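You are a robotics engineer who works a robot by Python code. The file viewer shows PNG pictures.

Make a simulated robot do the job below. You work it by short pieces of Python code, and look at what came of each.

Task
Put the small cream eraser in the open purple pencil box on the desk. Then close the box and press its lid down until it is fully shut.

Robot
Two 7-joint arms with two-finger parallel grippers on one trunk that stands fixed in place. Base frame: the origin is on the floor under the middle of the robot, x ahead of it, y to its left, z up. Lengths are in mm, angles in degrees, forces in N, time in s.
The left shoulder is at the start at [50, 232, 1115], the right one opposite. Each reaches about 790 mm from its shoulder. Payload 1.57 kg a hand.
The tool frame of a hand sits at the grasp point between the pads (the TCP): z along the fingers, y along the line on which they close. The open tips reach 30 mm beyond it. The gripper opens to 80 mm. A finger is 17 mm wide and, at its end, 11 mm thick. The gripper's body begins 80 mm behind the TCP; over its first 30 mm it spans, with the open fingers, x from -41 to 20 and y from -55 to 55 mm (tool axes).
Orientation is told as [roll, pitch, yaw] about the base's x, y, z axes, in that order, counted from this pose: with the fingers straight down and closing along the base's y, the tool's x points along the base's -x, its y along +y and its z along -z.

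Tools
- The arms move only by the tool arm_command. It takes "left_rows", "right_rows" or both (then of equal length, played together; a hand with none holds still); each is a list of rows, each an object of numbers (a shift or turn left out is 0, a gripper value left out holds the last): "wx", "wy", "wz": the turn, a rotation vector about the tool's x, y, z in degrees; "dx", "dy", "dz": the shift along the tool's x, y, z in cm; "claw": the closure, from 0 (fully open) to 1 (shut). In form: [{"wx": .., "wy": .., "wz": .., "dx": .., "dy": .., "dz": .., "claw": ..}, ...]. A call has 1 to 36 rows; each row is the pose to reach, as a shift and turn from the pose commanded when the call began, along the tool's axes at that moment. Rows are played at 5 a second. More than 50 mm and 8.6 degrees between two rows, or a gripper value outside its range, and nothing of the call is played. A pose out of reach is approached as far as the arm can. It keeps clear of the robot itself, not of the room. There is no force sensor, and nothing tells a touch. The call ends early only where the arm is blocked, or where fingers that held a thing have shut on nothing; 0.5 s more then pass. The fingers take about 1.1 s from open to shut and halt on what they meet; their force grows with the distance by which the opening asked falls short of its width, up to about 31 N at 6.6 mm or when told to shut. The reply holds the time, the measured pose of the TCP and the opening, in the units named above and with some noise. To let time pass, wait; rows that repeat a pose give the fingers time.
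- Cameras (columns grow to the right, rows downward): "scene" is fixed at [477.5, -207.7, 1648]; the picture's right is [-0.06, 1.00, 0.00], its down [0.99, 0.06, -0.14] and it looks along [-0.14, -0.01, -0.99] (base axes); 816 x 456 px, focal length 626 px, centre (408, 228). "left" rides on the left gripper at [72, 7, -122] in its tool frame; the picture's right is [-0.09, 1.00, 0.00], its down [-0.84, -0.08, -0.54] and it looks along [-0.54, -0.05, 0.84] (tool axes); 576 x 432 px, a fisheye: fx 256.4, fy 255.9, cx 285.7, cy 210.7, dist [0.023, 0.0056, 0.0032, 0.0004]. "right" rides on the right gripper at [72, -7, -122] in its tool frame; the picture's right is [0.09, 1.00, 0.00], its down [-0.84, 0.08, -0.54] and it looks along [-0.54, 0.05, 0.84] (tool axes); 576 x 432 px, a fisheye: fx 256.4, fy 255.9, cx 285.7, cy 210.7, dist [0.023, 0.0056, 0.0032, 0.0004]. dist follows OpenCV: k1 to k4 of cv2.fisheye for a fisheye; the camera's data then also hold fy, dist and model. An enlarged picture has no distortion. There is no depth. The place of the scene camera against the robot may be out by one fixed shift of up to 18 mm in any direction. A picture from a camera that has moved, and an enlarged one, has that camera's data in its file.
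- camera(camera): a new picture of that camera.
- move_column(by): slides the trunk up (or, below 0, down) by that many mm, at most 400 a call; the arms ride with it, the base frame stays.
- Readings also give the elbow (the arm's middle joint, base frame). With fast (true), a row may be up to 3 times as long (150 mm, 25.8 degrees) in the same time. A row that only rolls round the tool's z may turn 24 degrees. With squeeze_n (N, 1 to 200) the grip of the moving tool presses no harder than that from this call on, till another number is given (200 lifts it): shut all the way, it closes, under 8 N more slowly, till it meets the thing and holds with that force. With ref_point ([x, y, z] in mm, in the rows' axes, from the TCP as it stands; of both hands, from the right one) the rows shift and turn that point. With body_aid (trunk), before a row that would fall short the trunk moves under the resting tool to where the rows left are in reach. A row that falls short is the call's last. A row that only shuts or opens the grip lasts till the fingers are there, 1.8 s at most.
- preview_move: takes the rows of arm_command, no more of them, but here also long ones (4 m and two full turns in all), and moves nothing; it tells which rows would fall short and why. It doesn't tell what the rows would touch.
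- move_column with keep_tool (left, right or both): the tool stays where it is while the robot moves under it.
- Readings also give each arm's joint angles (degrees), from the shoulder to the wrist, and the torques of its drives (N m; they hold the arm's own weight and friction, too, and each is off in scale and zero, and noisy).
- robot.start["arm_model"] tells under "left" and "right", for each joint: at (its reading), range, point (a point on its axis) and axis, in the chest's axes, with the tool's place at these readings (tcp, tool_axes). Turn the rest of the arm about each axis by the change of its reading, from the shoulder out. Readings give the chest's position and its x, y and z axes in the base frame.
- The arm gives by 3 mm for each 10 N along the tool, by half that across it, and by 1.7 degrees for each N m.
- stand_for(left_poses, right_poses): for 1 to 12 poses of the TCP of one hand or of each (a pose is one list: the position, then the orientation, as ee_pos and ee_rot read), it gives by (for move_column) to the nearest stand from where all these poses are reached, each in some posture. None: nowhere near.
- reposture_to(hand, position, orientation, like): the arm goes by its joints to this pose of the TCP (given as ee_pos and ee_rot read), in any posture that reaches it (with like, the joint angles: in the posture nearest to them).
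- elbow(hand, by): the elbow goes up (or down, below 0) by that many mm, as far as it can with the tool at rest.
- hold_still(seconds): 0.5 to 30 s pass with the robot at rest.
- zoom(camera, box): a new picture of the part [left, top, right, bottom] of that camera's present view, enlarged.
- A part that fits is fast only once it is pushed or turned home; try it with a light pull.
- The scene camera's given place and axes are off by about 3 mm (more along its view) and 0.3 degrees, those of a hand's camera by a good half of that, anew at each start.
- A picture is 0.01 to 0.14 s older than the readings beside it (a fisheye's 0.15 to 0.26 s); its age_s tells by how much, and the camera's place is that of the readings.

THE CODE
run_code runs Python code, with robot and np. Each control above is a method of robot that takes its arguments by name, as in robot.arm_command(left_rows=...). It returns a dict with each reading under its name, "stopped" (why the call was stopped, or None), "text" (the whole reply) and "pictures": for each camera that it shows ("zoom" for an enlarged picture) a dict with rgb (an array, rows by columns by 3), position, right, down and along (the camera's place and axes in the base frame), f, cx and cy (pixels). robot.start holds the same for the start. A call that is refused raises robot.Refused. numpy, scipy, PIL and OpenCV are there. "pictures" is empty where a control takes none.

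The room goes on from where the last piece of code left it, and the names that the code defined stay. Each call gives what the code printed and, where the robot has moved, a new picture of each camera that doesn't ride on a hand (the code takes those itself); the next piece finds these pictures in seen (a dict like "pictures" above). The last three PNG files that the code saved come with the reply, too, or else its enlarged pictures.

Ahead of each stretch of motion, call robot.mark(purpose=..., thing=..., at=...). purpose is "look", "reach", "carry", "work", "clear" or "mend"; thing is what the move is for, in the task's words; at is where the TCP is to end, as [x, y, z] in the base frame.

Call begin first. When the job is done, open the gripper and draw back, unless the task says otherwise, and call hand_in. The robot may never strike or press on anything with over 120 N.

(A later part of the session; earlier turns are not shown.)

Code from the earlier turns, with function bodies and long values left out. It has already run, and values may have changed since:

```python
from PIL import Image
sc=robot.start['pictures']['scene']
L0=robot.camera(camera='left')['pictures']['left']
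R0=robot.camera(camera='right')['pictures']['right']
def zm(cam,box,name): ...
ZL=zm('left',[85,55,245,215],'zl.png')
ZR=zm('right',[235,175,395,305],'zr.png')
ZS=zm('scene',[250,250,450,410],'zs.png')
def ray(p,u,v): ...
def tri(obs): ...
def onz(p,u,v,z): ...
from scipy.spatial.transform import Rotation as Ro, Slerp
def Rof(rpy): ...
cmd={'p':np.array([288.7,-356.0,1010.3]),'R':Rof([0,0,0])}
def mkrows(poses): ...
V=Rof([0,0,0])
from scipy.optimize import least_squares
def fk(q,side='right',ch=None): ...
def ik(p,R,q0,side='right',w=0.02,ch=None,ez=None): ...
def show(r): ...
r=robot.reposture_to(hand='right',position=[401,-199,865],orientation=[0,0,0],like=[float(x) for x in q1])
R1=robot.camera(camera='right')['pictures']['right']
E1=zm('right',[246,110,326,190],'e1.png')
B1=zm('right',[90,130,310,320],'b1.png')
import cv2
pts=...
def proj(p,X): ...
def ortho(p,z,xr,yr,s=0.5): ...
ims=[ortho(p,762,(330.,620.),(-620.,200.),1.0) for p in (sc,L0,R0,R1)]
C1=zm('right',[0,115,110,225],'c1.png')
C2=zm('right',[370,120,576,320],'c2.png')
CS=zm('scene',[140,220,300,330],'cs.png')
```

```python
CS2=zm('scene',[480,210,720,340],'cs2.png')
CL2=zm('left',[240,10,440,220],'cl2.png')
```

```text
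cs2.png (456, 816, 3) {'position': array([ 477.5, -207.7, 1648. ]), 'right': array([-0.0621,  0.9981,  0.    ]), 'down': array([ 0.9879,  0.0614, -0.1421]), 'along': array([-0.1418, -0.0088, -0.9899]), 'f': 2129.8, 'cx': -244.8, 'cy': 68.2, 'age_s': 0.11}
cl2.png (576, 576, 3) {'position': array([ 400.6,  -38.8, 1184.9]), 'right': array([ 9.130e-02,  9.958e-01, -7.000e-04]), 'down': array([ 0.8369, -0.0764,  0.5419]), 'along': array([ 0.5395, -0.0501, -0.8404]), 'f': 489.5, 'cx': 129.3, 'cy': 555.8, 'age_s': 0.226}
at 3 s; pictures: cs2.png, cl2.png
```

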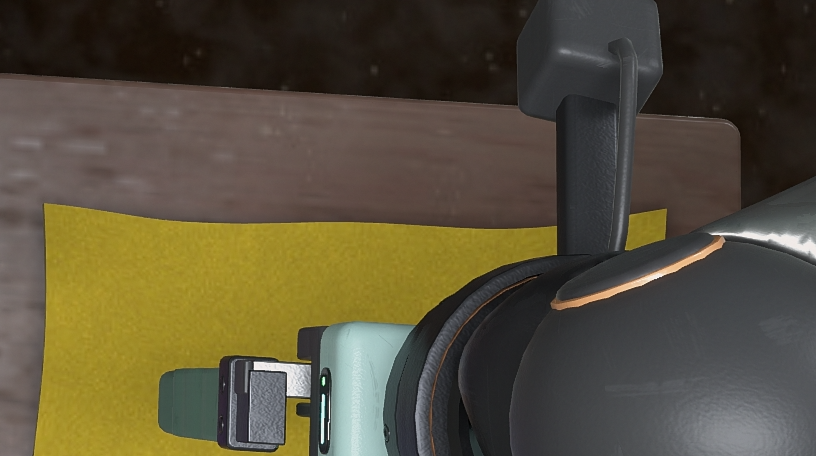

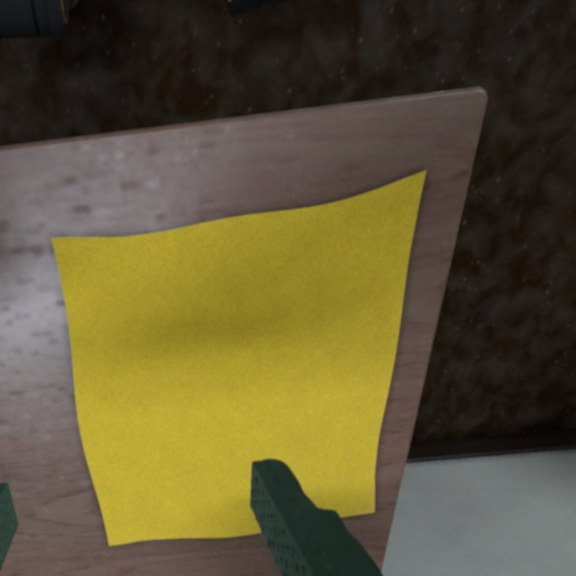

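```python
print([onz(CS,u,v,762) for u,v in [(188,97.5),(551.5,146.5),(514,367),(146,317)]])
obs={ # name:(zgroup,[(view,pic,u,v)])
'c1':('t',[('S',CS,188,97.5),('R1',C1,101,436)]),
'c2':('t',[('S',CS,551.5,146.5),('R1',C1,275,461),('L',ZL,55,225)]),
'c3':('t',[('S',CS,514,367),('R1',C1,306,539),('R1',B1,27,220),('L',ZL,118,346)]),
'c4':('t',[('S',CS,146,317),('R1',C1,162,522)]),
'y1':('c',[('S',CS2,45,203.5),('R1',C2,349.5,255),('L',CL2,52,238)]),
'y2':('c',[('S',CS2,666.5,208.5),('R1',C2,495.5,259),('L',CL2,426,170)]),
'nr':('r',[('L',ZL,156,338),('R0',ZR,79,214),('R1',B1,96,239),('S',ZS,202,158)]),
'nl':('r',[('L',ZL,449,307),('R1',B1,533,264),('S',ZS,615.5,184)]),
'fr':('r',[('L',ZL,208,434),('R0',ZR,75,318),('R1',B1,141,352),('S',ZS,189,305)]),
'fl':('r',[('L',ZL,476,410),('R0',ZR,431,341),('R1',B1,522,370),('S',ZS,607,330)]),
'bnr':('t',[('R0',ZR,83,190),('R1',B1,127,214)]),
'bnl':('t',[('L',ZL,458,302),('R1',B1,532,239)]),
'efl':('e',[('L',ZL,439,203),('R0',ZR,503,132),('R1',E1,413,360),('S',ZS,638,69)]),
'efr':('e',[('L',ZL,385,209),('R1',E1,148,340),('S',ZS,566,65.5)]),
'enl':('e',[('L',ZL,432,175),('R0',ZR,511,103),('R1',E1,427,252),('S',ZS,639,37)]),
'enr':('e',[('L',ZL,376,181),('R1',E1,151,232),('S',ZS,567,33.5)]),
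's1':('t',[('L',ZL,133,322),('R0',ZR,27,172),('R1',B1,58,195)]),
's2':('t',[('L',ZL,159,366),('R0',ZR,30,219),('R1',B1,84,248)]),
's3':('t',[('L',ZL,167,469),('R1',B1,62,355),('S',ZS,53,358)]),
'lr':('l',[('L',ZL,177,524),('R0',ZR,62,457),('S',ZS,151,402)]),
'll':('l',[('L',ZL,465,500),('R0',ZR,442,478),('S',ZS,605,431)]),
}
def BA(obs,views,zg):
    names=list(obs);zn=list(zg);vn=list(views)
    x0=np.r_[np.zeros(6*len(vn)),[zg[k] for k in zn],np.concatenate([onz(*obs[n][1][0][1:],zg[obs[n][0]])[:2] for n in names])]
    def unpack(x):
        C={v:x[6*i:6*i+6] for i,v in enumerate(vn)};o=6*len(vn)
        Z=dict(zip(zn,x[o:o+len(zn)]));o+=len(zn)
        return C,Z,{n:np.r_[x[o+2*i:o+2*i+2],Z[obs[n][0]]] for i,n in enumerate(names)}
    def app(c,p,X): return Ro.from_rotvec(c[3:],degrees=True).apply(X-p['position'])+p['position']+c[:3]
    def f(x):
        C,Z,P=unpack(x);r=[]
        for n in names:
            for v,p,u,w in obs[n][1]:
                a,b=proj(p,app(C[v],p,P[n]));s=max(0.7,p['f']/800) if v!='S' else 1
                r+=[(a-u)/s,(b-w)/s]
        for a,b in (('nr','bnr'),('nl','bnl')): r+=list((P[a]-P[b])[:2]/0.2)
        for v in vn: r+=list(C[v][:3]/views[v][0])+list(C[v][3:]/views[v][1])
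        return np.array(r)
    s=least_squares(f,x0);C,Z,P=unpack(s.x)
    print('rms',np.sqrt(np.mean(s.fun**2)));print({k:v.round(2).tolist() for k,v in C.items()});print({k:round(float(v),1) for k,v in Z.items()})
    return C,Z,P,app
C,Z,P,app=BA(obs,{'S':(10,.4),'L':(2.5,.7),'R0':(2.5,.7),'R1':(2.5,.7)},dict(t=762,c=764,r=786,e=770,l=847))
for n in P: print(n,P[n].round(1),'as R1 sees',app(C['R1'],B1,P[n]).round(1))
```

```text
[array([ 394.2, -556.7,  762. ]), array([ 403.2, -430.5,  762. ]), array([ 478.6, -435.9,  762. ]), array([ 469.6, -562.2,  762. ])]
rms 0.5987151395615729
{'S': [3.42, 4.44, 0.82, -0.26, -0.2, -0.11], 'L': [-0.42, -1.68, -0.58, 0.09, -0.13, 0.13], 'R0': [-1.68, -0.52, 0.72, -0.13, -0.28, -0.05], 'R1': [1.88, 1.94, -0.21, -0.85, -0.47, 0.54]}
{'t': 761.4, 'c': 766.2, 'r': 784.4, 'e': 768.7, 'l': 846.7}
c1 [ 388.5 -556.8  761.4] as R1 sees [ 395.5 -557.6  766.9]
c2 [ 397.2 -430.9  761.4] as R1 sees [ 403.1 -431.6  765.1]
c3 [ 472.7 -436.2  761.4] as R1 sees [ 478.6 -436.2  765.8]
c4 [ 463.8 -562.1  761.4] as R1 sees [ 470.9 -562.2  767.6]
y1 [393.6 -93.  766.2] as R1 sees [396.2 -93.8 764.9]
y2 [379.1 164.9 766.2] as R1 sees [379.4 164.  760.9]
nr [ 466.  -386.6  784.4] as R1 sees [ 471.2 -386.3  788. ]
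nl [ 465.2 -188.2  784.4] as R1 sees [ 468.6 -188.   785.1]
fr [ 534.8 -387.   784.4] as R1 sees [ 540.1 -386.   788.6]
fl [ 534.2 -188.2  784.4] as R1 sees [ 537.6 -187.3  785.7]
bnr [ 465.9 -386.7  761.4] as R1 sees [ 471.4 -386.8  765.1]
bnl [ 465.3 -188.2  761.4] as R1 sees [ 468.9 -188.4  762.1]
efl [ 408.  -180.6  768.7] as R1 sees [ 411.5 -181.2  768.8]
efr [ 408.2 -215.8  768.7] as R1 sees [ 412.  -216.3  769.3]
enl [ 393.1 -180.7  768.7] as R1 sees [ 396.6 -181.4  768.7]
enr [ 393.4 -216.   768.7] as R1 sees [ 397.2 -216.7  769.2]
s1 [ 457.8 -416.1  761.4] as R1 sees [ 463.6 -416.2  765.4]
s2 [ 487.9 -414.7  761.4] as R1 sees [ 493.7 -414.6  765.7]
s3 [ 565.7 -454.2  761.4] as R1 sees [ 571.8 -453.3  766.9]
lr [ 572.9 -386.4  846.7] as R1 sees [ 577.6 -384.2  851.2]
ll [ 572.6 -188.5  846.7] as R1 sees [ 575.5 -186.4  848.2]
at 3 s; pictures: none, as the robot has not moved
```

```python
T1=zm('right',[190,110,390,260],'t1.png')
im=T1['rgb'].copy()
Rm=Rof(r['right_ee_rot']);pm=np.array(r['right_ee_pos'])
for sy in (-40,40):
    for sx in (-8.5,0,8.5):
        for sz in (30,0):
            u,v=proj(T1,pm+Rm@np.array([sx,sy,sz]));cv2.circle(im,(int(round(u)),int(round(v))),2,(255,0,0),-1)
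Image.fromarray(im).resize((1152,1152)).save('t1.png')
```

```text
t1.png (576, 576, 3) {'position': array([ 329.7, -205.4,  986.9]), 'right': array([-0.0935,  0.9956, -0.0021]), 'down': array([0.8382, 0.0799, 0.5396]), 'along': array([ 0.5374,  0.0487, -0.8419]), 'f': 666.9, 'cx': 274.1, 'cy': 365.2, 'age_s': 0.25}
at 3 s; pictures: t1.png
```

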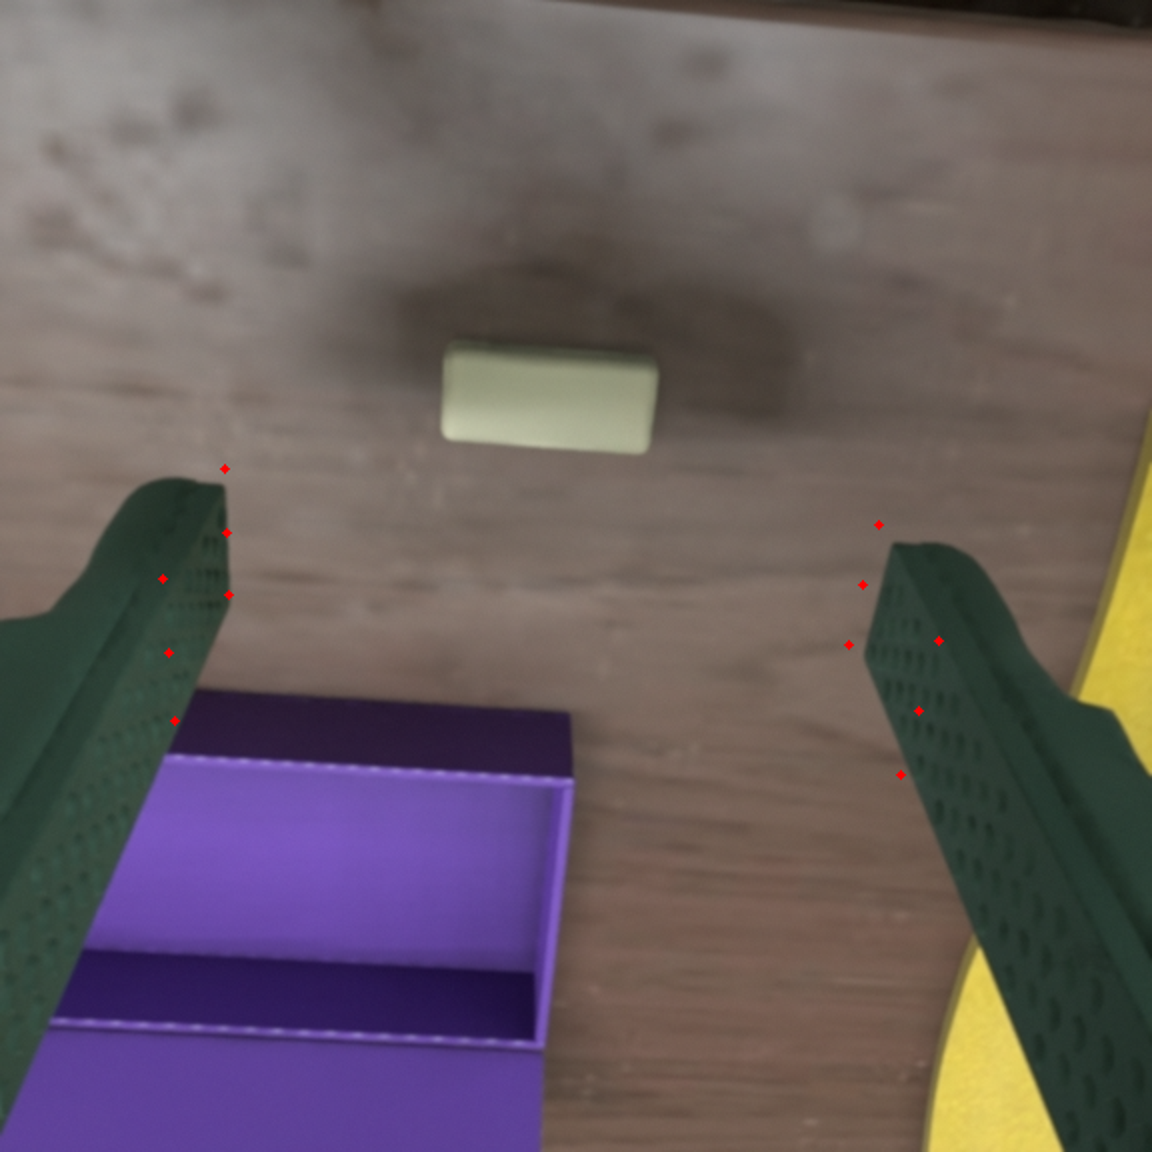

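```python
def go(poses,**kw):
    global r
    r=robot.arm_command(right_rows=mkrows(poses),**kw)
    show(r)
    if r['stopped'] is None:
        cmd['p']=np.array(poses[-1][0],float);cmd['R']=poses[-1][1].copy()
    else: print(r['text'])
    return r
def ease(n): 
    s=np.arange(1,n+1)/n;return s*s*(3-2*s)
g=np.array([404.3,-199.8,794.0])
robot.mark(purpose='reach',thing='small cream eraser',at=g.tolist())
p0=cmd['p'].copy()
go([(p0+(g-p0)*np.array([min(1,1.5*s),min(1,1.5*s),s]),V,0.35*min(1,1.6*s)) for s in ease(7)])
T2=zm('right',[220,120,360,240],'t2.png')
TL=zm('left',[150,45,226,121],'tl.png')
```

```text
stopped None t 4.9 [405.7, -199.5, 795.2] [-0.2, 0.0, 0.2] w 52.9 q [62.9, 46.9, -77.3, 107.7, -109.6, 88.5, -121.1] tq [10.11, 1.23, 5.03, 1.09, -0.03, -0.17, 0.13] chest [-1.5, -1.0, 1113.8]
t2.png (576, 576, 3) {'position': array([ 334.6, -206.3,  917.7]), 'right': array([-0.0954,  0.9955, -0.0025]), 'down': array([0.8368, 0.0815, 0.5415]), 'along': array([ 0.5392,  0.0496, -0.8408]), 'f': 989.0, 'cx': 269.2, 'cy': 417.0, 'age_s': 0.239}
tl.png (576, 576, 3) {'position': array([ 400.6,  -38.7, 1184.9]), 'right': array([ 9.110e-02,  9.959e-01, -8.000e-04]), 'down': array([ 0.837 , -0.0761,  0.5418]), 'along': array([ 0.5395, -0.05  , -0.8405]), 'f': 1251.9, 'cx': 867.5, 'cy': 1040.2, 'age_s': 0.248}
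at 5 s; pictures: scene, t2.png, tl.png
```

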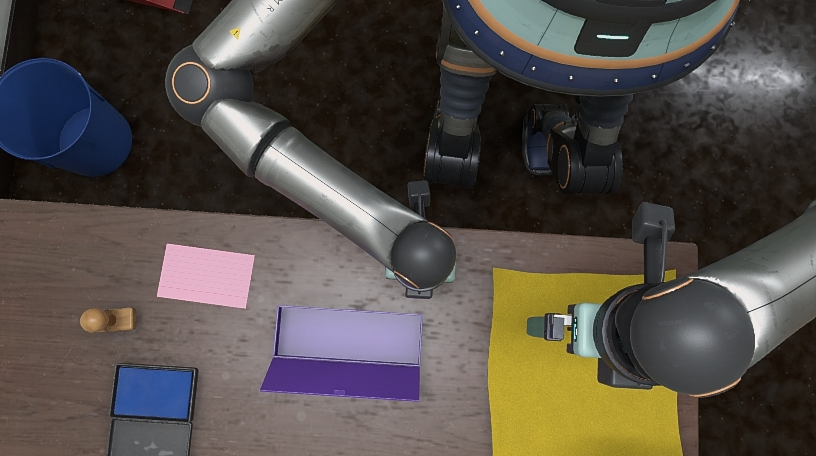

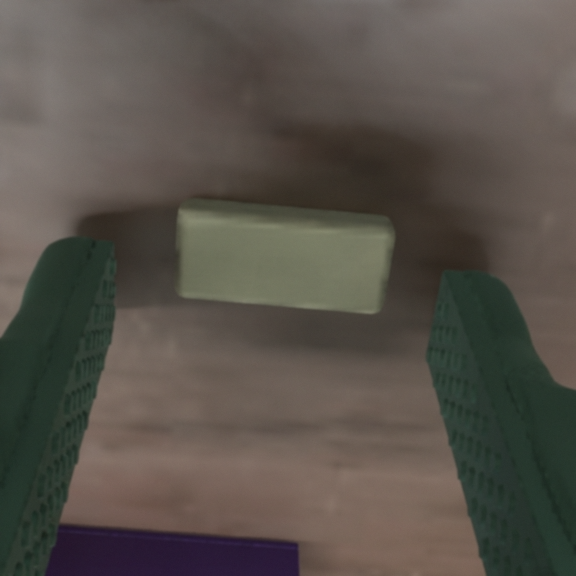

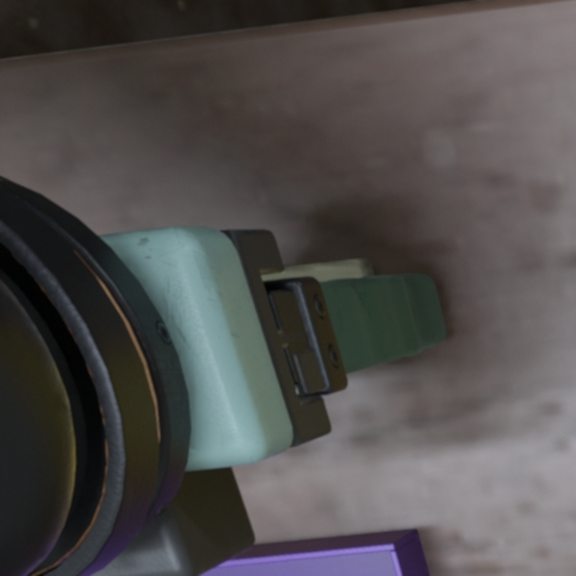

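```python
def pair(p,a,b,L):
    for z in np.arange(750,860,0.1):
        A=onz(p,*a,z);B=onz(p,*b,z)
        if np.linalg.norm(A-B)<=L: return ((A+B)/2).round(1)
print('tips near',pair(T2,(113,242),(443,272),52.9),'far',pair(T2,(112,335),(426,358),52.9))
print('T1 tips near',pair(T1,(112,243),(446.5,272),79.9),'far',pair(T1,(115,300),(432.5,328),79.9))
print('eras near',pair(T2,(177,221),(395,236),35.3),'far',pair(T2,(177,296),(381,313),35.3))
print('eraser tri E1/T2',tri([(E1,413,360),(T2,381,314)]),tri([(E1,148,340),(T2,177,296)]))
print('eraser far-left tri L/T2',tri([(ZL,439,203),(T2,381,314)]),'near-left',tri([(TL,365,259),(T2,395,236)]))
for z in (766,768,770,772): print(z,'tip outer L',onz(TL,433,276,z),onz(TL,447,338,z),'tip T2',onz(T2,443,272,z),onz(T2,426,358,z),onz(T2,500,278,z))
print('eraser L',onz(TL,365,259,769),onz(ZL,432,175,769),onz(ZL,439,203,769))
print('eraser T2',[onz(T2,u,v,769) for u,v in [(177,221),(395,236),(177,296),(381,314)]])
T3=zm('right',[220,120,360,240],'t3.png')
B2=zm('right',[60,130,330,330],'b2.png')
```

```text
tips near [ 398.  -199.   771.6] far [ 414.2 -198.9  771.8]
T1 tips near [ 393.2 -198.   839.8] far [ 408.6 -197.9  839.5]
eras near [ 394.9 -198.1  767.1] far [ 410.  -197.7  764.2]
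eraser tri E1/T2 (array([ 419.5, -177.7,  746. ]), [0.9, 0.9]) (array([ 425.9, -217.7,  732. ]), [0.5, 0.5])
eraser far-left tri L/T2 (array([ 408.2, -181.3,  769.2]), [0.7, 0.7]) near-left (array([ 393.8, -180.8,  768.9]), [0.0, 0.0])
766 tip outer L [ 399.5 -163.6  766. ] [ 415.  -163.9  766. ] tip T2 [ 400.5 -171.3  766. ] [ 416.9 -171.1  766. ] [ 400.6 -161.6  766. ]
768 tip outer L [ 399.5 -163.   768. ] [ 415.  -163.3  768. ] tip T2 [ 399.6 -171.7  768. ] [ 415.9 -171.6  768. ] [ 399.8 -162.2  768. ]
770 tip outer L [ 399.5 -162.4  770. ] [ 414.9 -162.7  770. ] tip T2 [ 398.7 -172.2  770. ] [ 414.8 -172.   770. ] [ 398.9 -162.8  770. ]
772 tip outer L [ 399.5 -161.8  772. ] [ 414.8 -162.1  772. ] tip T2 [ 397.9 -172.7  772. ] [ 413.7 -172.5  772. ] [ 398.  -163.3  772. ]
eraser L [ 393.8 -180.7  769. ] [ 394.1 -181.7  769. ] [ 408.7 -181.9  769. ]
eraser T2 [array([ 394.6, -215.6,  769. ]), array([ 393.7, -180.8,  769. ]), array([ 407.7, -215. ,  769. ]), array([ 407.7, -180.8,  769. ])]
t3.png (576, 576, 3) {'position': array([ 334.6, -206.3,  917.7]), 'right': array([-0.0954,  0.9955, -0.0025]), 'down': array([0.8368, 0.0815, 0.5415]), 'along': array([ 0.5392,  0.0496, -0.8408]), 'f': 989.0, 'cx': 269.2, 'cy': 417.0, 'age_s': 0.239}
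b2.png (576, 576, 3) {'position': array([ 334.6, -206.3,  917.7]), 'right': array([-0.0954,  0.9955, -0.0025]), 'down': array([0.8368, 0.0815, 0.5415]), 'along': array([ 0.5392,  0.0496, -0.8408]), 'f': 391.7, 'cx': 502.5, 'cy': 240.1, 'age_s': 0.239}
at 5 s; pictures: t3.png, b2.png
```

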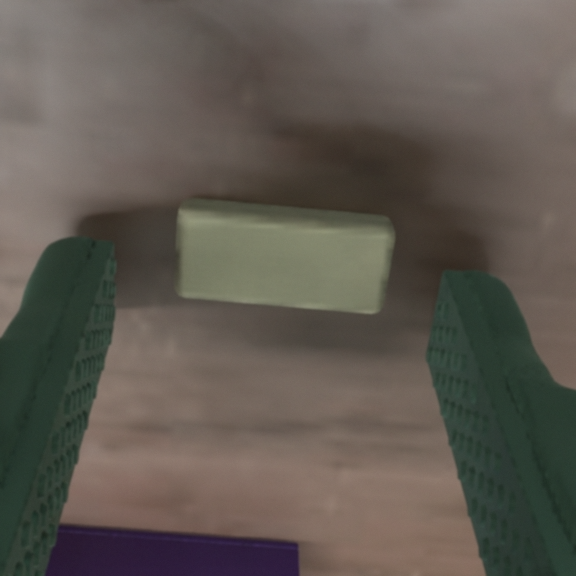

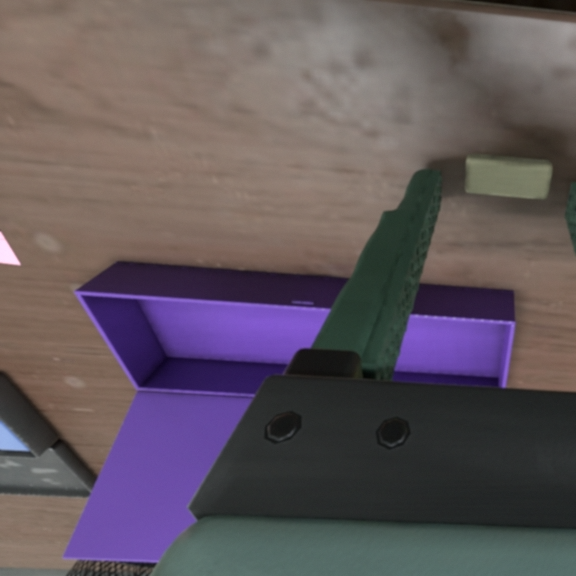

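```python
obs2={k:(v[0],list(v[1])) for k,v in obs.items()}
for n,o in {'c3':(B2,20,264.5),'nr':(B2,75,291.5),'nl':(B2,515,320),'bnr':(B2,117,262),'bnl':(B2,514.5,290),'fr':(B2,136,390),'lr':(B2,65,557),'s1':(B2,46,241),'s3':(B2,74,382),'efl':(T2,381,314),'efr':(T2,177,296),'enl':(T2,395,236),'enr':(T2,177,221)}.items():
    obs2[n][1].append(('R2',)+o)
obs2['bnl'][1].append(('R2',T2,298,543))
C,Z,P,app=BA(obs2,{'S':(10,.4),'L':(2.5,.7),'R0':(2.5,.7),'R1':(2.5,.7),'R2':(2.5,.7)},dict(t=762,c=764,r=786,e=770,l=847))
for n in P: print(n,P[n].round(1),'as R2 sees',app(C['R2'],B2,P[n]).round(1))
TL2=zm('left',[178,58,218,98],'tl2.png')
T4=zm('right',[290,150,350,210],'t4.png')
```

```text
rms 0.6822577672438102
{'S': [2.44, 5.01, -0.21, -0.32, -0.23, -0.1], 'L': [-0.85, -2.23, -0.39, 0.05, -0.14, 0.13], 'R0': [-1.69, -0.57, 0.99, -0.13, -0.34, -0.01], 'R1': [1.58, 1.7, 0.67, -0.88, -0.52, 0.55], 'R2': [0.79, 0.8, -1.29, -0.25, -0.15, -0.13]}
{'t': 759.6, 'c': 764.7, 'r': 782.7, 'e': 767.2, 'l': 845.1}
c1 [ 388.7 -557.4  759.6] as R2 sees [ 389.2 -557.4  760. ]
c2 [ 397.5 -431.2  759.6] as R2 sees [ 398.2 -431.3  759.5]
c3 [ 473.2 -436.4  759.6] as R2 sees [ 473.9 -436.6  759.7]
c4 [ 464.3 -562.7  759.6] as R2 sees [ 464.7 -562.9  760.3]
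y1 [393.9 -92.3 764.7] as R2 sees [395.3 -92.3 763.1]
y2 [379.4 166.5 764.7] as R2 sees [381.5 166.5 761.9]
nr [ 466.5 -386.9  782.7] as R2 sees [ 467.2 -387.   782.6]
nl [ 465.7 -187.8  782.7] as R2 sees [ 466.9 -187.9  781.7]
fr [ 535.6 -387.3  782.7] as R2 sees [ 536.4 -387.5  782.8]
fl [ 535.  -187.8  782.7] as R2 sees [ 536.2 -188.   781.9]
bnr [ 466.5 -387.   759.6] as R2 sees [ 467.3 -387.2  759.5]
bnl [ 465.8 -187.8  759.6] as R2 sees [ 467.1 -188.   758.6]
efl [ 408.2 -180.2  767.2] as R2 sees [ 409.4 -180.3  766. ]
efr [ 408.2 -215.3  767.2] as R2 sees [ 409.4 -215.3  766.2]
enl [ 393.5 -180.3  767.2] as R2 sees [ 394.8 -180.3  766. ]
enr [ 394.1 -215.8  767.2] as R2 sees [ 395.3 -215.8  766.1]
s1 [ 458.  -416.3  759.6] as R2 sees [ 458.7 -416.5  759.6]
s2 [ 488.5 -415.   759.6] as R2 sees [ 489.2 -415.2  759.7]
s3 [ 566.5 -454.4  759.6] as R2 sees [ 567.2 -454.8  760.1]
lr [ 573.7 -386.7  845.1] as R2 sees [ 574.3 -386.8  845.3]
ll [ 573.5 -188.2  845.1] as R2 sees [ 574.5 -188.3  844.4]
tl2.png (576, 576, 3) {'position': array([ 400.6,  -38.7, 1184.9]), 'right': array([ 9.110e-02,  9.959e-01, -8.000e-04]), 'down': array([ 0.837 , -0.0761,  0.5418]), 'along': array([ 0.5395, -0.05  , -0.8405]), 'f': 2148.7, 'cx': 1139.3, 'cy': 1573.9, 'age_s': 0.248}
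t4.png (576, 576, 3) {'position': array([ 334.6, -206.3,  917.7]), 'right': array([-0.0954,  0.9955, -0.0025]), 'down': array([0.8368, 0.0815, 0.5415]), 'along': array([ 0.5392,  0.0496, -0.8408]), 'f': 2148.7, 'cx': -9.6, 'cy': 555.4, 'age_s': 0.239}
at 5 s; pictures: tl2.png, t4.png
```

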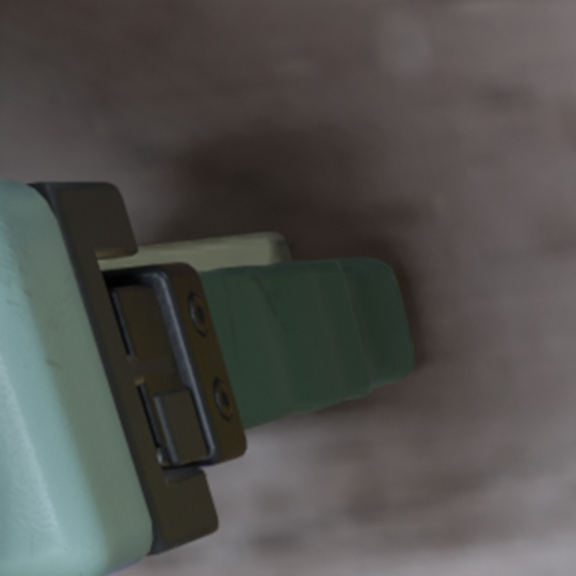

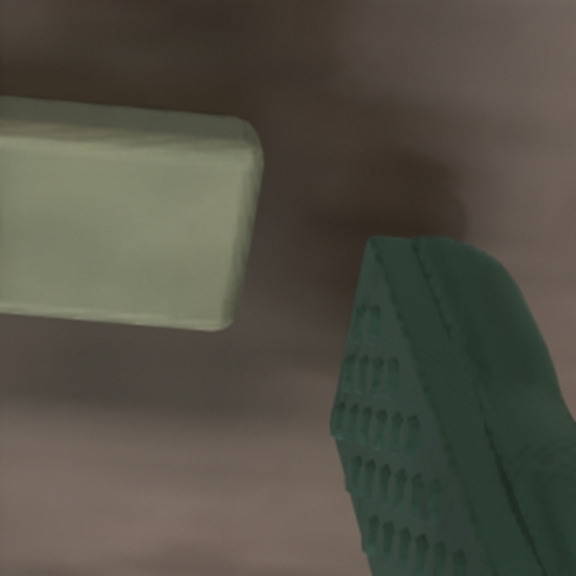

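```python
g2=g+np.array([-5.5,1.0,-6.0])
robot.mark(purpose='reach',thing='small cream eraser',at=g2.tolist())
go([(g+(g2-g)*0.6,V,None),(g2,V,None),(g2,V,1.0)],squeeze_n=14)
T5=zm('right',[220,120,360,240],'t5.png')
TL3=zm('left',[178,58,218,98],'tl3.png')
```

```text
stopped None t 7.0 [399.0, -198.5, 791.3] [-0.1, -0.1, 0.2] w 35.4 q [62.0, 47.3, -77.7, 108.6, -110.5, 87.7, -120.3] tq [8.72, 1.5, 3.88, 1.05, 0.08, -0.19, 0.02] chest [-1.8, -0.9, 1113.8]
t5.png (576, 576, 3) {'position': array([ 328.5, -206.1,  912. ]), 'right': array([-0.0912,  0.9959,  0.001 ]), 'down': array([0.8381, 0.0761, 0.5402]), 'along': array([ 0.5378,  0.0501, -0.8416]), 'f': 989.0, 'cx': 269.2, 'cy': 417.0, 'age_s': 0.247}
tl3.png (576, 576, 3) {'position': array([ 400.3,  -38.6, 1185. ]), 'right': array([ 9.100e-02,  9.959e-01, -9.000e-04]), 'down': array([ 0.8368, -0.076 ,  0.5421]), 'along': array([ 0.5397, -0.0501, -0.8403]), 'f': 2148.7, 'cx': 1139.3, 'cy': 1573.9, 'age_s': 0.222}
at 7 s; pictures: scene, t5.png, tl3.png
```

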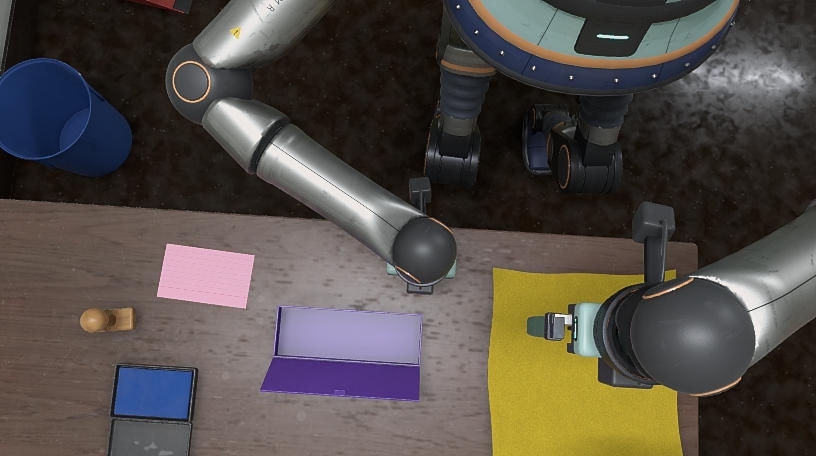

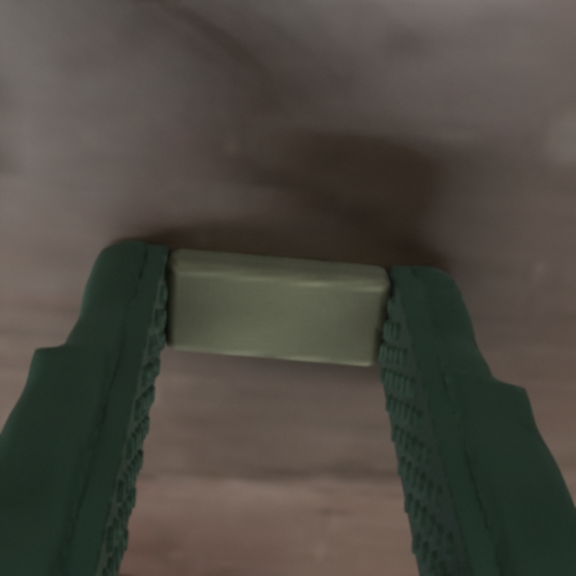

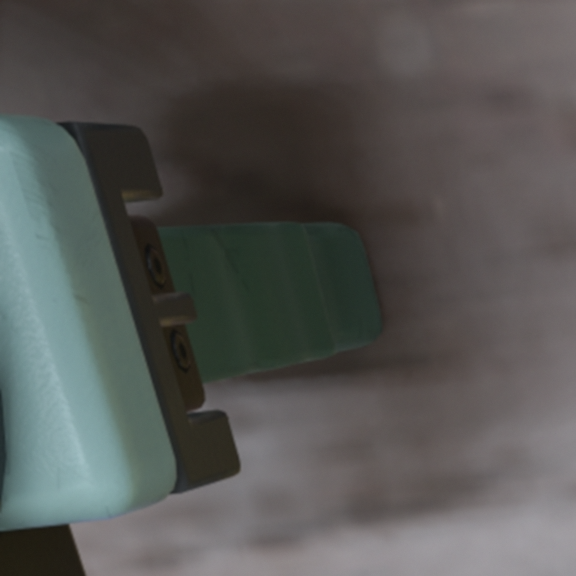

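```python
from scipy.interpolate import BSpline
def spline(ctrl,n,k=3):
    c=np.array(ctrl,float);k=min(k,len(c)-1)
    t=np.r_[np.zeros(k),np.linspace(0,1,len(c)-k+1),np.ones(k)]
    D=BSpline(t,c,k)(np.linspace(0,1,600))
    L=np.r_[0,np.cumsum(np.linalg.norm(np.diff(D[:,:3],axis=0),axis=1))]
    return np.array([[np.interp(s*L[-1],L,D[:,j]) for j in range(c.shape[1])] for s in ease(n)])
pl=np.array([499,-285,793.5])
path=spline([g2,g2+[0,0,35],[410,-208,850],[490,-278,852],[499,-285,835],pl],16)
print(path.round(0))
poses=[(p,V,None) for p in path]
print(robot.preview_move(right_rows=mkrows(poses))['text'])
robot.mark(purpose='carry',thing='small cream eraser',at=pl.tolist())
go(poses)
T6=zm('right',[150,100,430,300],'t6.png')
TL4=zm('left',[85,85,245,215],'tl4.png')
```

```text
[[ 399. -199.  790.]
 [ 399. -199.  797.]
 [ 400. -199.  808.]
 [ 402. -201.  821.]
 [ 408. -207.  835.]
 [ 420. -217.  843.]
 [ 434. -229.  848.]
 [ 449. -242.  850.]
 [ 464. -255.  850.]
 [ 479. -268.  847.]
 [ 491. -279.  841.]
 [ 497. -283.  827.]
 [ 499. -285.  813.]
 [ 499. -285.  803.]
 [ 499. -285.  796.]
 [ 499. -285.  794.]]
every row is in reach
stopped None t 10.5 [500.0, -284.8, 793.9] [0.0, 0.3, 0.0] w 35.4 q [66.4, 45.2, -74.8, 80.8, -105.8, 85.6, -146.0] tq [12.68, 2.38, 5.28, 1.56, -0.05, -0.18, 0.12] chest [-1.5, -1.0, 1113.8]
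t6.png (576, 576, 3) {'position': array([ 428.4, -291.6,  916.6]), 'right': array([-9.330e-02,  9.956e-01, -9.000e-04]), 'down': array([0.8379, 0.079 , 0.5401]), 'along': array([ 0.5378,  0.0496, -0.8416]), 'f': 446.8, 'cx': 277.0, 'cy': 312.3, 'age_s': 0.231}
tl4.png (576, 576, 3) {'position': array([ 400.7,  -38.8, 1184.9]), 'right': array([ 9.110e-02,  9.959e-01, -8.000e-04]), 'down': array([ 0.837 , -0.0762,  0.5417]), 'along': array([ 0.5394, -0.05  , -0.8405]), 'f': 631.3, 'cx': 676.8, 'cy': 493.7, 'age_s': 0.24}
at 11 s; pictures: scene, t6.png, tl4.png
```

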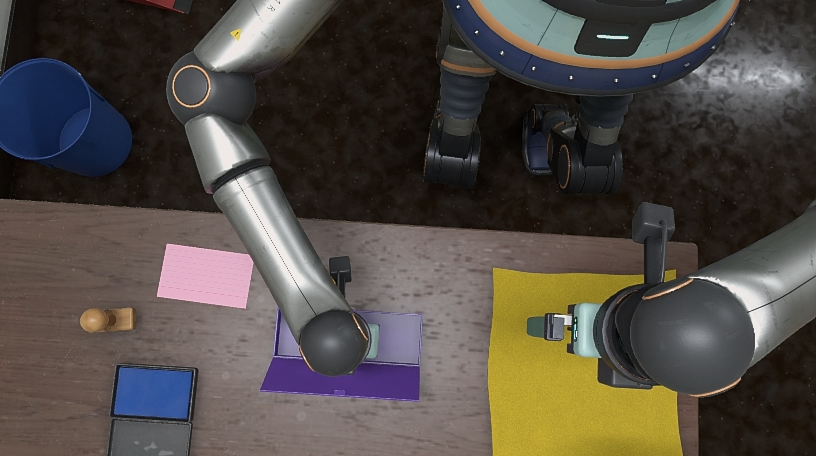

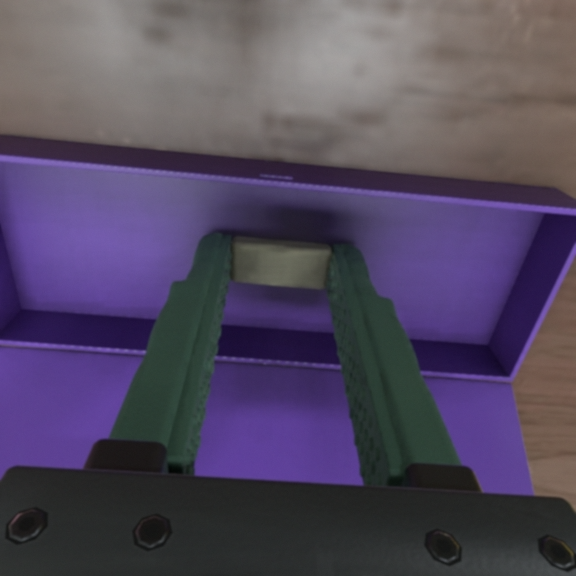

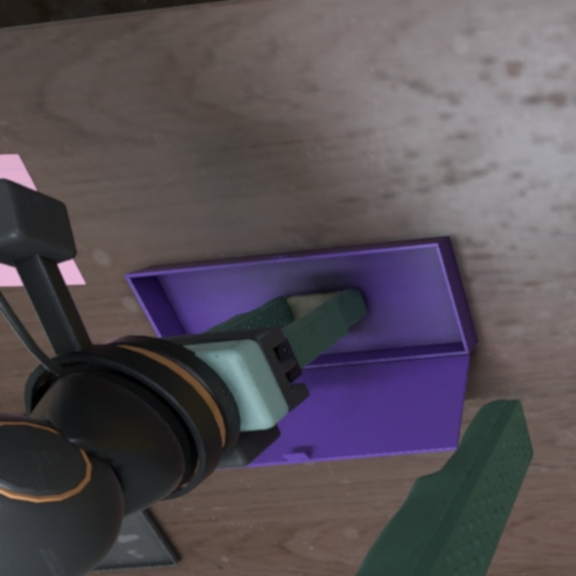

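```python
bh=np.array([593,-287.5,863.])
path=spline([pl,pl+[0,0,45],[508,-286,905],[590,-287.5,915],[596,-287.5,895],bh],17)
print(path.round(0))
poses=[(p,V,None) for p in path]
pv=robot.preview_move(right_rows=mkrows(poses))['text'];print(pv)
assert 'every row' in pv
robot.mark(purpose='clear',thing='small cream eraser',at=pl.tolist())
go([(pl,V,0.4)])
robot.mark(purpose='reach',thing='lid of the purple pencil box',at=bh.tolist())
go(poses)
T7=zm('right',[130,40,450,300],'t7.png')
TL5=zm('left',[85,85,245,215],'tl5.png')
```

```text
[[ 499. -285.  796.]
 [ 499. -285.  802.]
 [ 499. -285.  811.]
 [ 500. -285.  824.]
 [ 501. -285.  839.]
 [ 504. -285.  855.]
 [ 509. -286.  873.]
 [ 519. -286.  889.]
 [ 533. -286.  901.]
 [ 551. -287.  908.]
 [ 569. -287.  909.]
 [ 585. -287.  906.]
 [ 593. -287.  893.]
 [ 594. -287.  881.]
 [ 594. -287.  871.]
 [ 593. -287.  865.]
 [ 593. -288.  863.]]
every row is in reach
stopped None t 11.1 [499.9, -284.6, 794.0] [0.0, 0.3, 0.0] w 48.4 q [66.4, 45.2, -74.8, 80.9, -105.8, 85.6, -146.0] tq [12.58, 2.58, 5.37, 1.26, 0.05, -0.08, 0.13] chest [-1.5, -1.0, 1113.8]
stopped None t 15.0 [591.0, -287.3, 861.2] [0.0, 0.2, 0.0] w 48.4 q [79.2, 28.3, -74.0, 47.3, -104.3, 91.5, -162.6] tq [15.91, 1.21, 3.99, 0.63, 0.06, -0.08, 0.04] chest [-1.5, -1.0, 1113.8]
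t7.png (576, 576, 3) {'position': array([ 520.3, -294.2,  984.2]), 'right': array([-0.0929,  0.9957, -0.0027]), 'down': array([0.8392, 0.0798, 0.538 ]), 'along': array([ 0.5359,  0.0477, -0.8429]), 'f': 339.7, 'cx': 277.5, 'cy': 371.9, 'age_s': 0.229}
tl5.png (576, 576, 3) {'position': array([ 400.6,  -38.8, 1184.9]), 'right': array([ 9.110e-02,  9.959e-01, -8.000e-04]), 'down': array([ 0.8371, -0.0761,  0.5417]), 'along': array([ 0.5394, -0.05  , -0.8405]), 'f': 631.3, 'cx': 676.8, 'cy': 493.7, 'age_s': 0.238}
at 15 s; pictures: scene, t7.png, tl5.png
```

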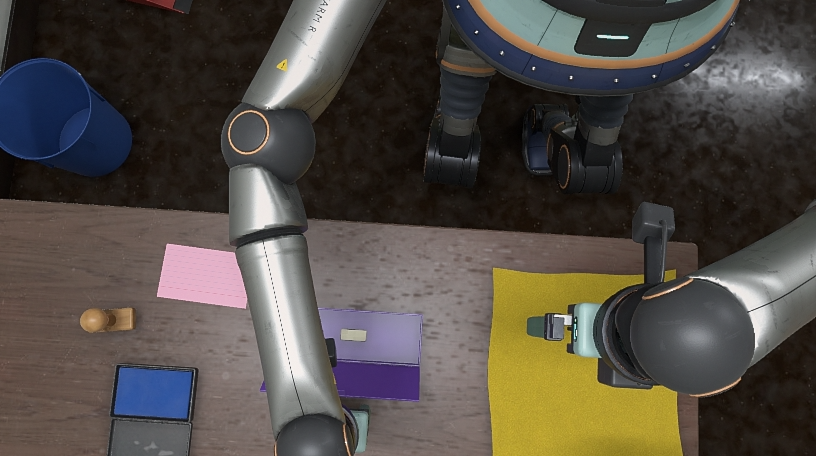

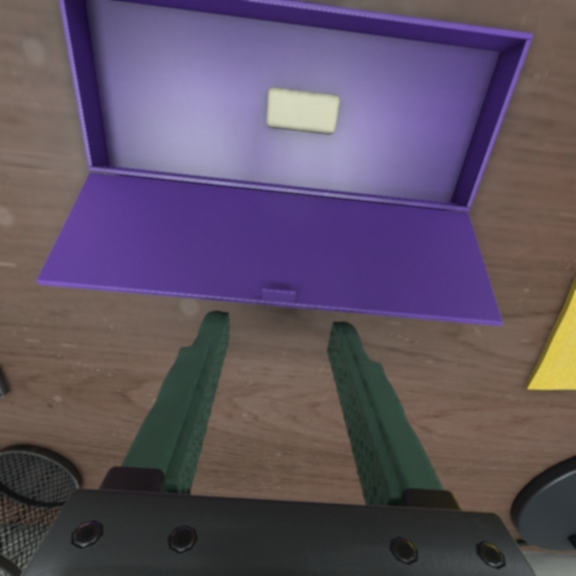

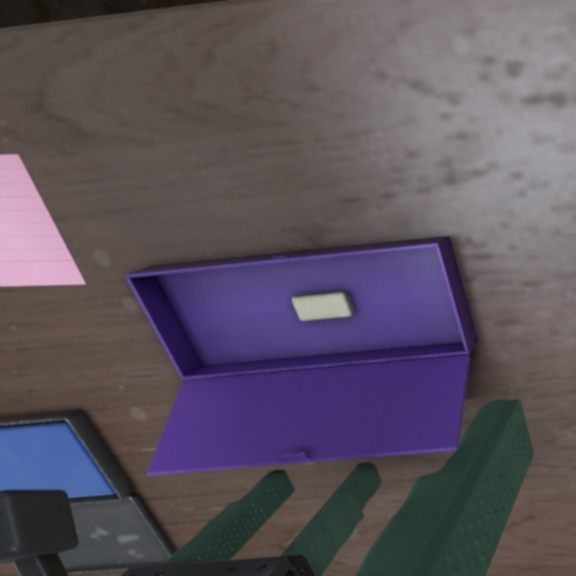

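```python
Hx,Hz=535.5,784.5
def tcp_for(th):
    t=np.radians(th);u=np.array([-np.cos(t),np.sin(t)]);n=np.array([np.sin(t),np.cos(t)])
    if th>=90: c=np.array([Hx,Hz])+72*u+2*n+[0,-12]
    else: c=np.array([Hx,Hz])+60*u+2*n
    return np.array([c[0]+8.5,-287.5,c[1]+30])
path=[np.array([589,-287.5,863.])]+[tcp_for(t) for t in (121,115,108,101,94,87,80,74,70)]
print(np.round(path))
robot.mark(purpose='work',thing='lid of the purple pencil box',at=path[-1].round(1).tolist())
go([(p,V,None) for p in path])
T8=zm('right',[130,40,450,300],'t8.png')
TL6=zm('left',[85,85,245,215],'tl6.png')
```

```text
[[ 589. -288.  863.]
 [ 583. -288.  863.]
 [ 576. -288.  867.]
 [ 568. -288.  870.]
 [ 560. -288.  873.]
 [ 551. -288.  874.]
 [ 543. -288.  875.]
 [ 536. -288.  874.]
 [ 529. -288.  873.]
 [ 525. -288.  872.]]
stopped None t 17.3 [524.7, -287.1, 871.7] [0.0, 0.2, 0.0] w 48.4 q [75.6, 42.9, -72.7, 76.4, -101.9, 94.7, -148.7] tq [13.61, 1.61, 5.53, 0.89, 0.04, -0.06, 0.04] chest [-1.6, -1.1, 1113.8]
t8.png (576, 576, 3) {'position': array([ 453.8, -293. ,  995.2]), 'right': array([-9.450e-02,  9.955e-01, -6.000e-04]), 'down': array([0.8374, 0.0798, 0.5407]), 'along': array([ 0.5384,  0.0505, -0.8412]), 'f': 339.7, 'cx': 277.5, 'cy': 371.9, 'age_s': 0.235}
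tl6.png (576, 576, 3) {'position': array([ 400.6,  -38.8, 1184.9]), 'right': array([ 9.110e-02,  9.959e-01, -8.000e-04]), 'down': array([ 0.8371, -0.0761,  0.5417]), 'along': array([ 0.5394, -0.05  , -0.8405]), 'f': 631.3, 'cx': 676.8, 'cy': 493.7, 'age_s': 0.244}
at 17 s; pictures: scene, t8.png, tl6.png
```

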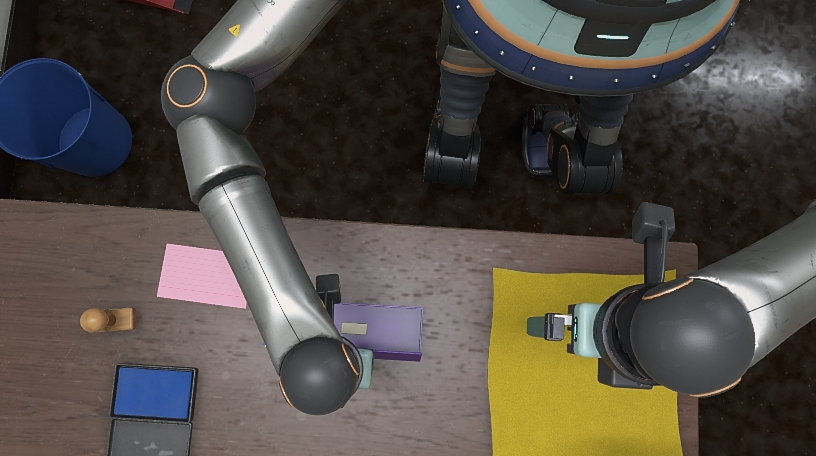

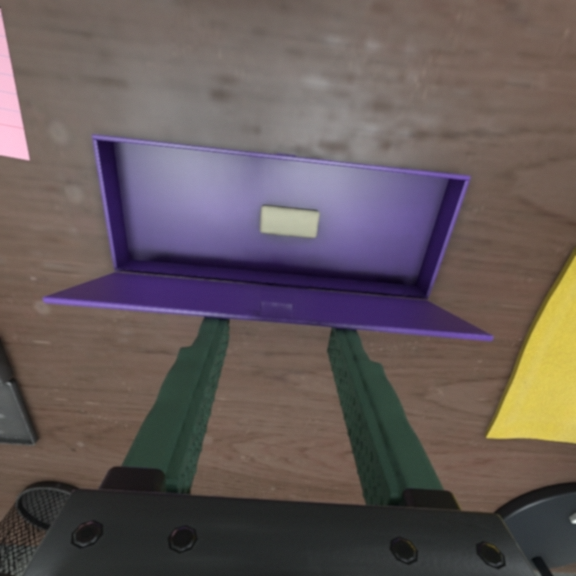

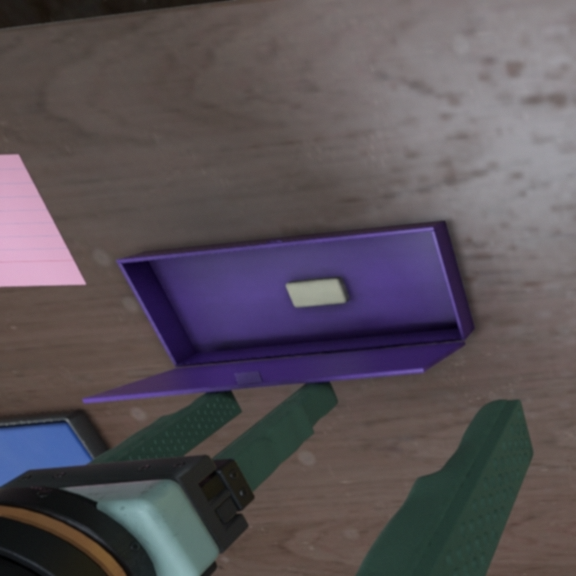

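```python
S8=zm('scene',[330,285,450,375],'s8.png')
print('before')
for k,o in {'nl':[(TL5,439,243),(T7,532,33)],'fr':[(TL5,182,379),(T7,89,171)],'fl':[(TL5,469,352),(T7,470,210)],'lr':[(TL5,148,474),(T7,38,283)],'ll':[(TL5,457,449),(T7,502,324)]}.items(): print(k,tri(o))
print('now')
for k,o in {'nr':[(TL6,117,261),(T8,93,136)],'nl':[(TL6,433,226),(T8,470,176)],'fr':[(TL6,176,366),(T8,115,269)],'fl':[(TL6,462,338),(T8,428,297)],'lr':[(TL6,83,401),(T8,43,299)],'ll':[(TL6,423,371),(T8,493,337)]}.items(): print(k,tri(o))
print([onz(TL6,*a,784) for a in [(117,261),(433,226),(176,366),(462,338)]])
print([onz(TL5,*a,784) for a in [(127,274),(439,243),(182,379),(469,352)]])
```

```text
s8.png (456, 816, 3) {'position': array([ 477.5, -207.7, 1648. ]), 'right': array([-0.0621,  0.9981,  0.    ]), 'down': array([ 0.9879,  0.0614, -0.1421]), 'along': array([-0.1418, -0.0088, -0.9899]), 'f': 3173.9, 'cx': 499.2, 'cy': -288.8, 'age_s': 0.128}
before
nl (array([ 466.3, -189.6,  782.1]), [0.3, 0.3])
fr (array([ 536.5, -391. ,  780.5]), [0.3, 0.3])
fl (array([ 535.2, -189.5,  783.1]), [0.3, 0.3])
lr (array([ 575.9, -392.5,  841.3]), [0.0, 0.0])
ll (array([ 573.7, -189.8,  845.8]), [0.1, 0.1])
now
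nr (array([ 456.6, -385.8,  787.1]), [1.5, 1.5])
nl (array([ 455.2, -189.2,  785.2]), [1.1, 1.1])
fr (array([ 525.8, -389.2,  780.9]), [1.5, 1.5])
fl (array([ 522.8, -190. ,  786.7]), [1.2, 1.2])
lr (array([ 519.5, -392.7,  850.5]), [1.4, 1.4])
ll (array([ 516.2, -189.2,  857.5]), [2.0, 2.0])
[array([ 458.5, -387.9,  784. ]), array([ 456.5, -189.6,  784. ]), array([ 526.3, -387. ,  784. ]), array([ 524.9, -191.2,  784. ])]
[array([ 466.4, -386.1,  784. ]), array([ 466.2, -188.8,  784. ]), array([ 535.6, -387.8,  784. ]), array([ 534.6, -189.2,  784. ])]
at 17 s; pictures: s8.png
```

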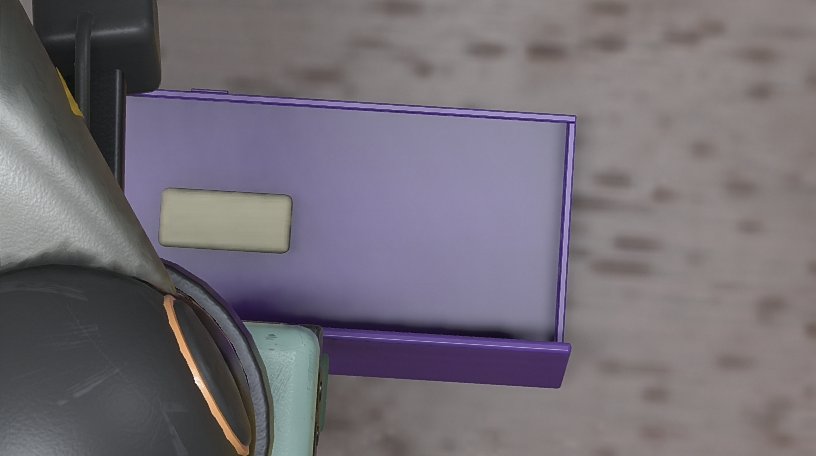

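```python
Hx=526.5
def tcp2(th,rho):
    t=np.radians(th);u=np.array([-np.cos(t),np.sin(t)]);n=np.array([np.sin(t),np.cos(t)])
    c=np.array([Hx,Hz])+rho*u+2*n
    return np.array([c[0]+8.5,-287.5,c[1]+30])
ths=[74,68,61,54,47,40,33,26,19,14,11]
path=[tcp2(t,rho) for t,rho in zip(ths,[57.7,57.2,56.8,56.5,56.3,56,56,56,56,56,56])]
print(np.round(path))
robot.mark(purpose='work',thing='lid of the purple pencil box',at=path[-1].round(1).tolist())
go([(p,V,None) for p in path])
T9=zm('right',[130,60,450,320],'t9.png')
TL7=zm('left',[85,85,245,215],'tl7.png')
T10=zm('right',[245,125,335,215],'t10.png')
```

```text
[[ 521. -288.  871.]
 [ 515. -288.  868.]
 [ 509. -288.  865.]
 [ 503. -288.  861.]
 [ 498. -288.  857.]
 [ 493. -288.  852.]
 [ 489. -288.  847.]
 [ 486. -288.  841.]
 [ 483. -288.  835.]
 [ 481. -288.  830.]
 [ 480. -288.  827.]]
stopped None t 19.9 [481.9, -287.2, 826.9] [0.0, 0.2, 0.0] w 48.4 q [68.7, 49.6, -74.0, 88.9, -103.5, 89.4, -142.7] tq [11.72, 2.29, 5.36, 1.19, -0.03, -0.13, 0.12] chest [-1.5, -1.0, 1113.8]
t9.png (576, 576, 3) {'position': array([ 409.2, -293.7,  950. ]), 'right': array([-0.0932,  0.9957,  0.    ]), 'down': array([0.838 , 0.0785, 0.5401]), 'along': array([ 0.5377,  0.0505, -0.8416]), 'f': 354.0, 'cx': 277.6, 'cy': 331.8, 'age_s': 0.257}
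tl7.png (576, 576, 3) {'position': array([ 400.6,  -38.7, 1184.9]), 'right': array([ 9.110e-02,  9.959e-01, -8.000e-04]), 'down': array([ 0.837 , -0.0762,  0.5418]), 'along': array([ 0.5394, -0.05  , -0.8405]), 'f': 631.3, 'cx': 676.8, 'cy': 493.7, 'age_s': 0.233}
t10.png (576, 576, 3) {'position': array([ 409.2, -293.7,  950. ]), 'right': array([-0.0932,  0.9957,  0.    ]), 'down': array([0.838 , 0.0785, 0.5401]), 'along': array([ 0.5377,  0.0505, -0.8416]), 'f': 1563.3, 'cx': 259.6, 'cy': 549.2, 'age_s': 0.257}
at 20 s; pictures: scene, t9.png, tl7.png, t10.png
```

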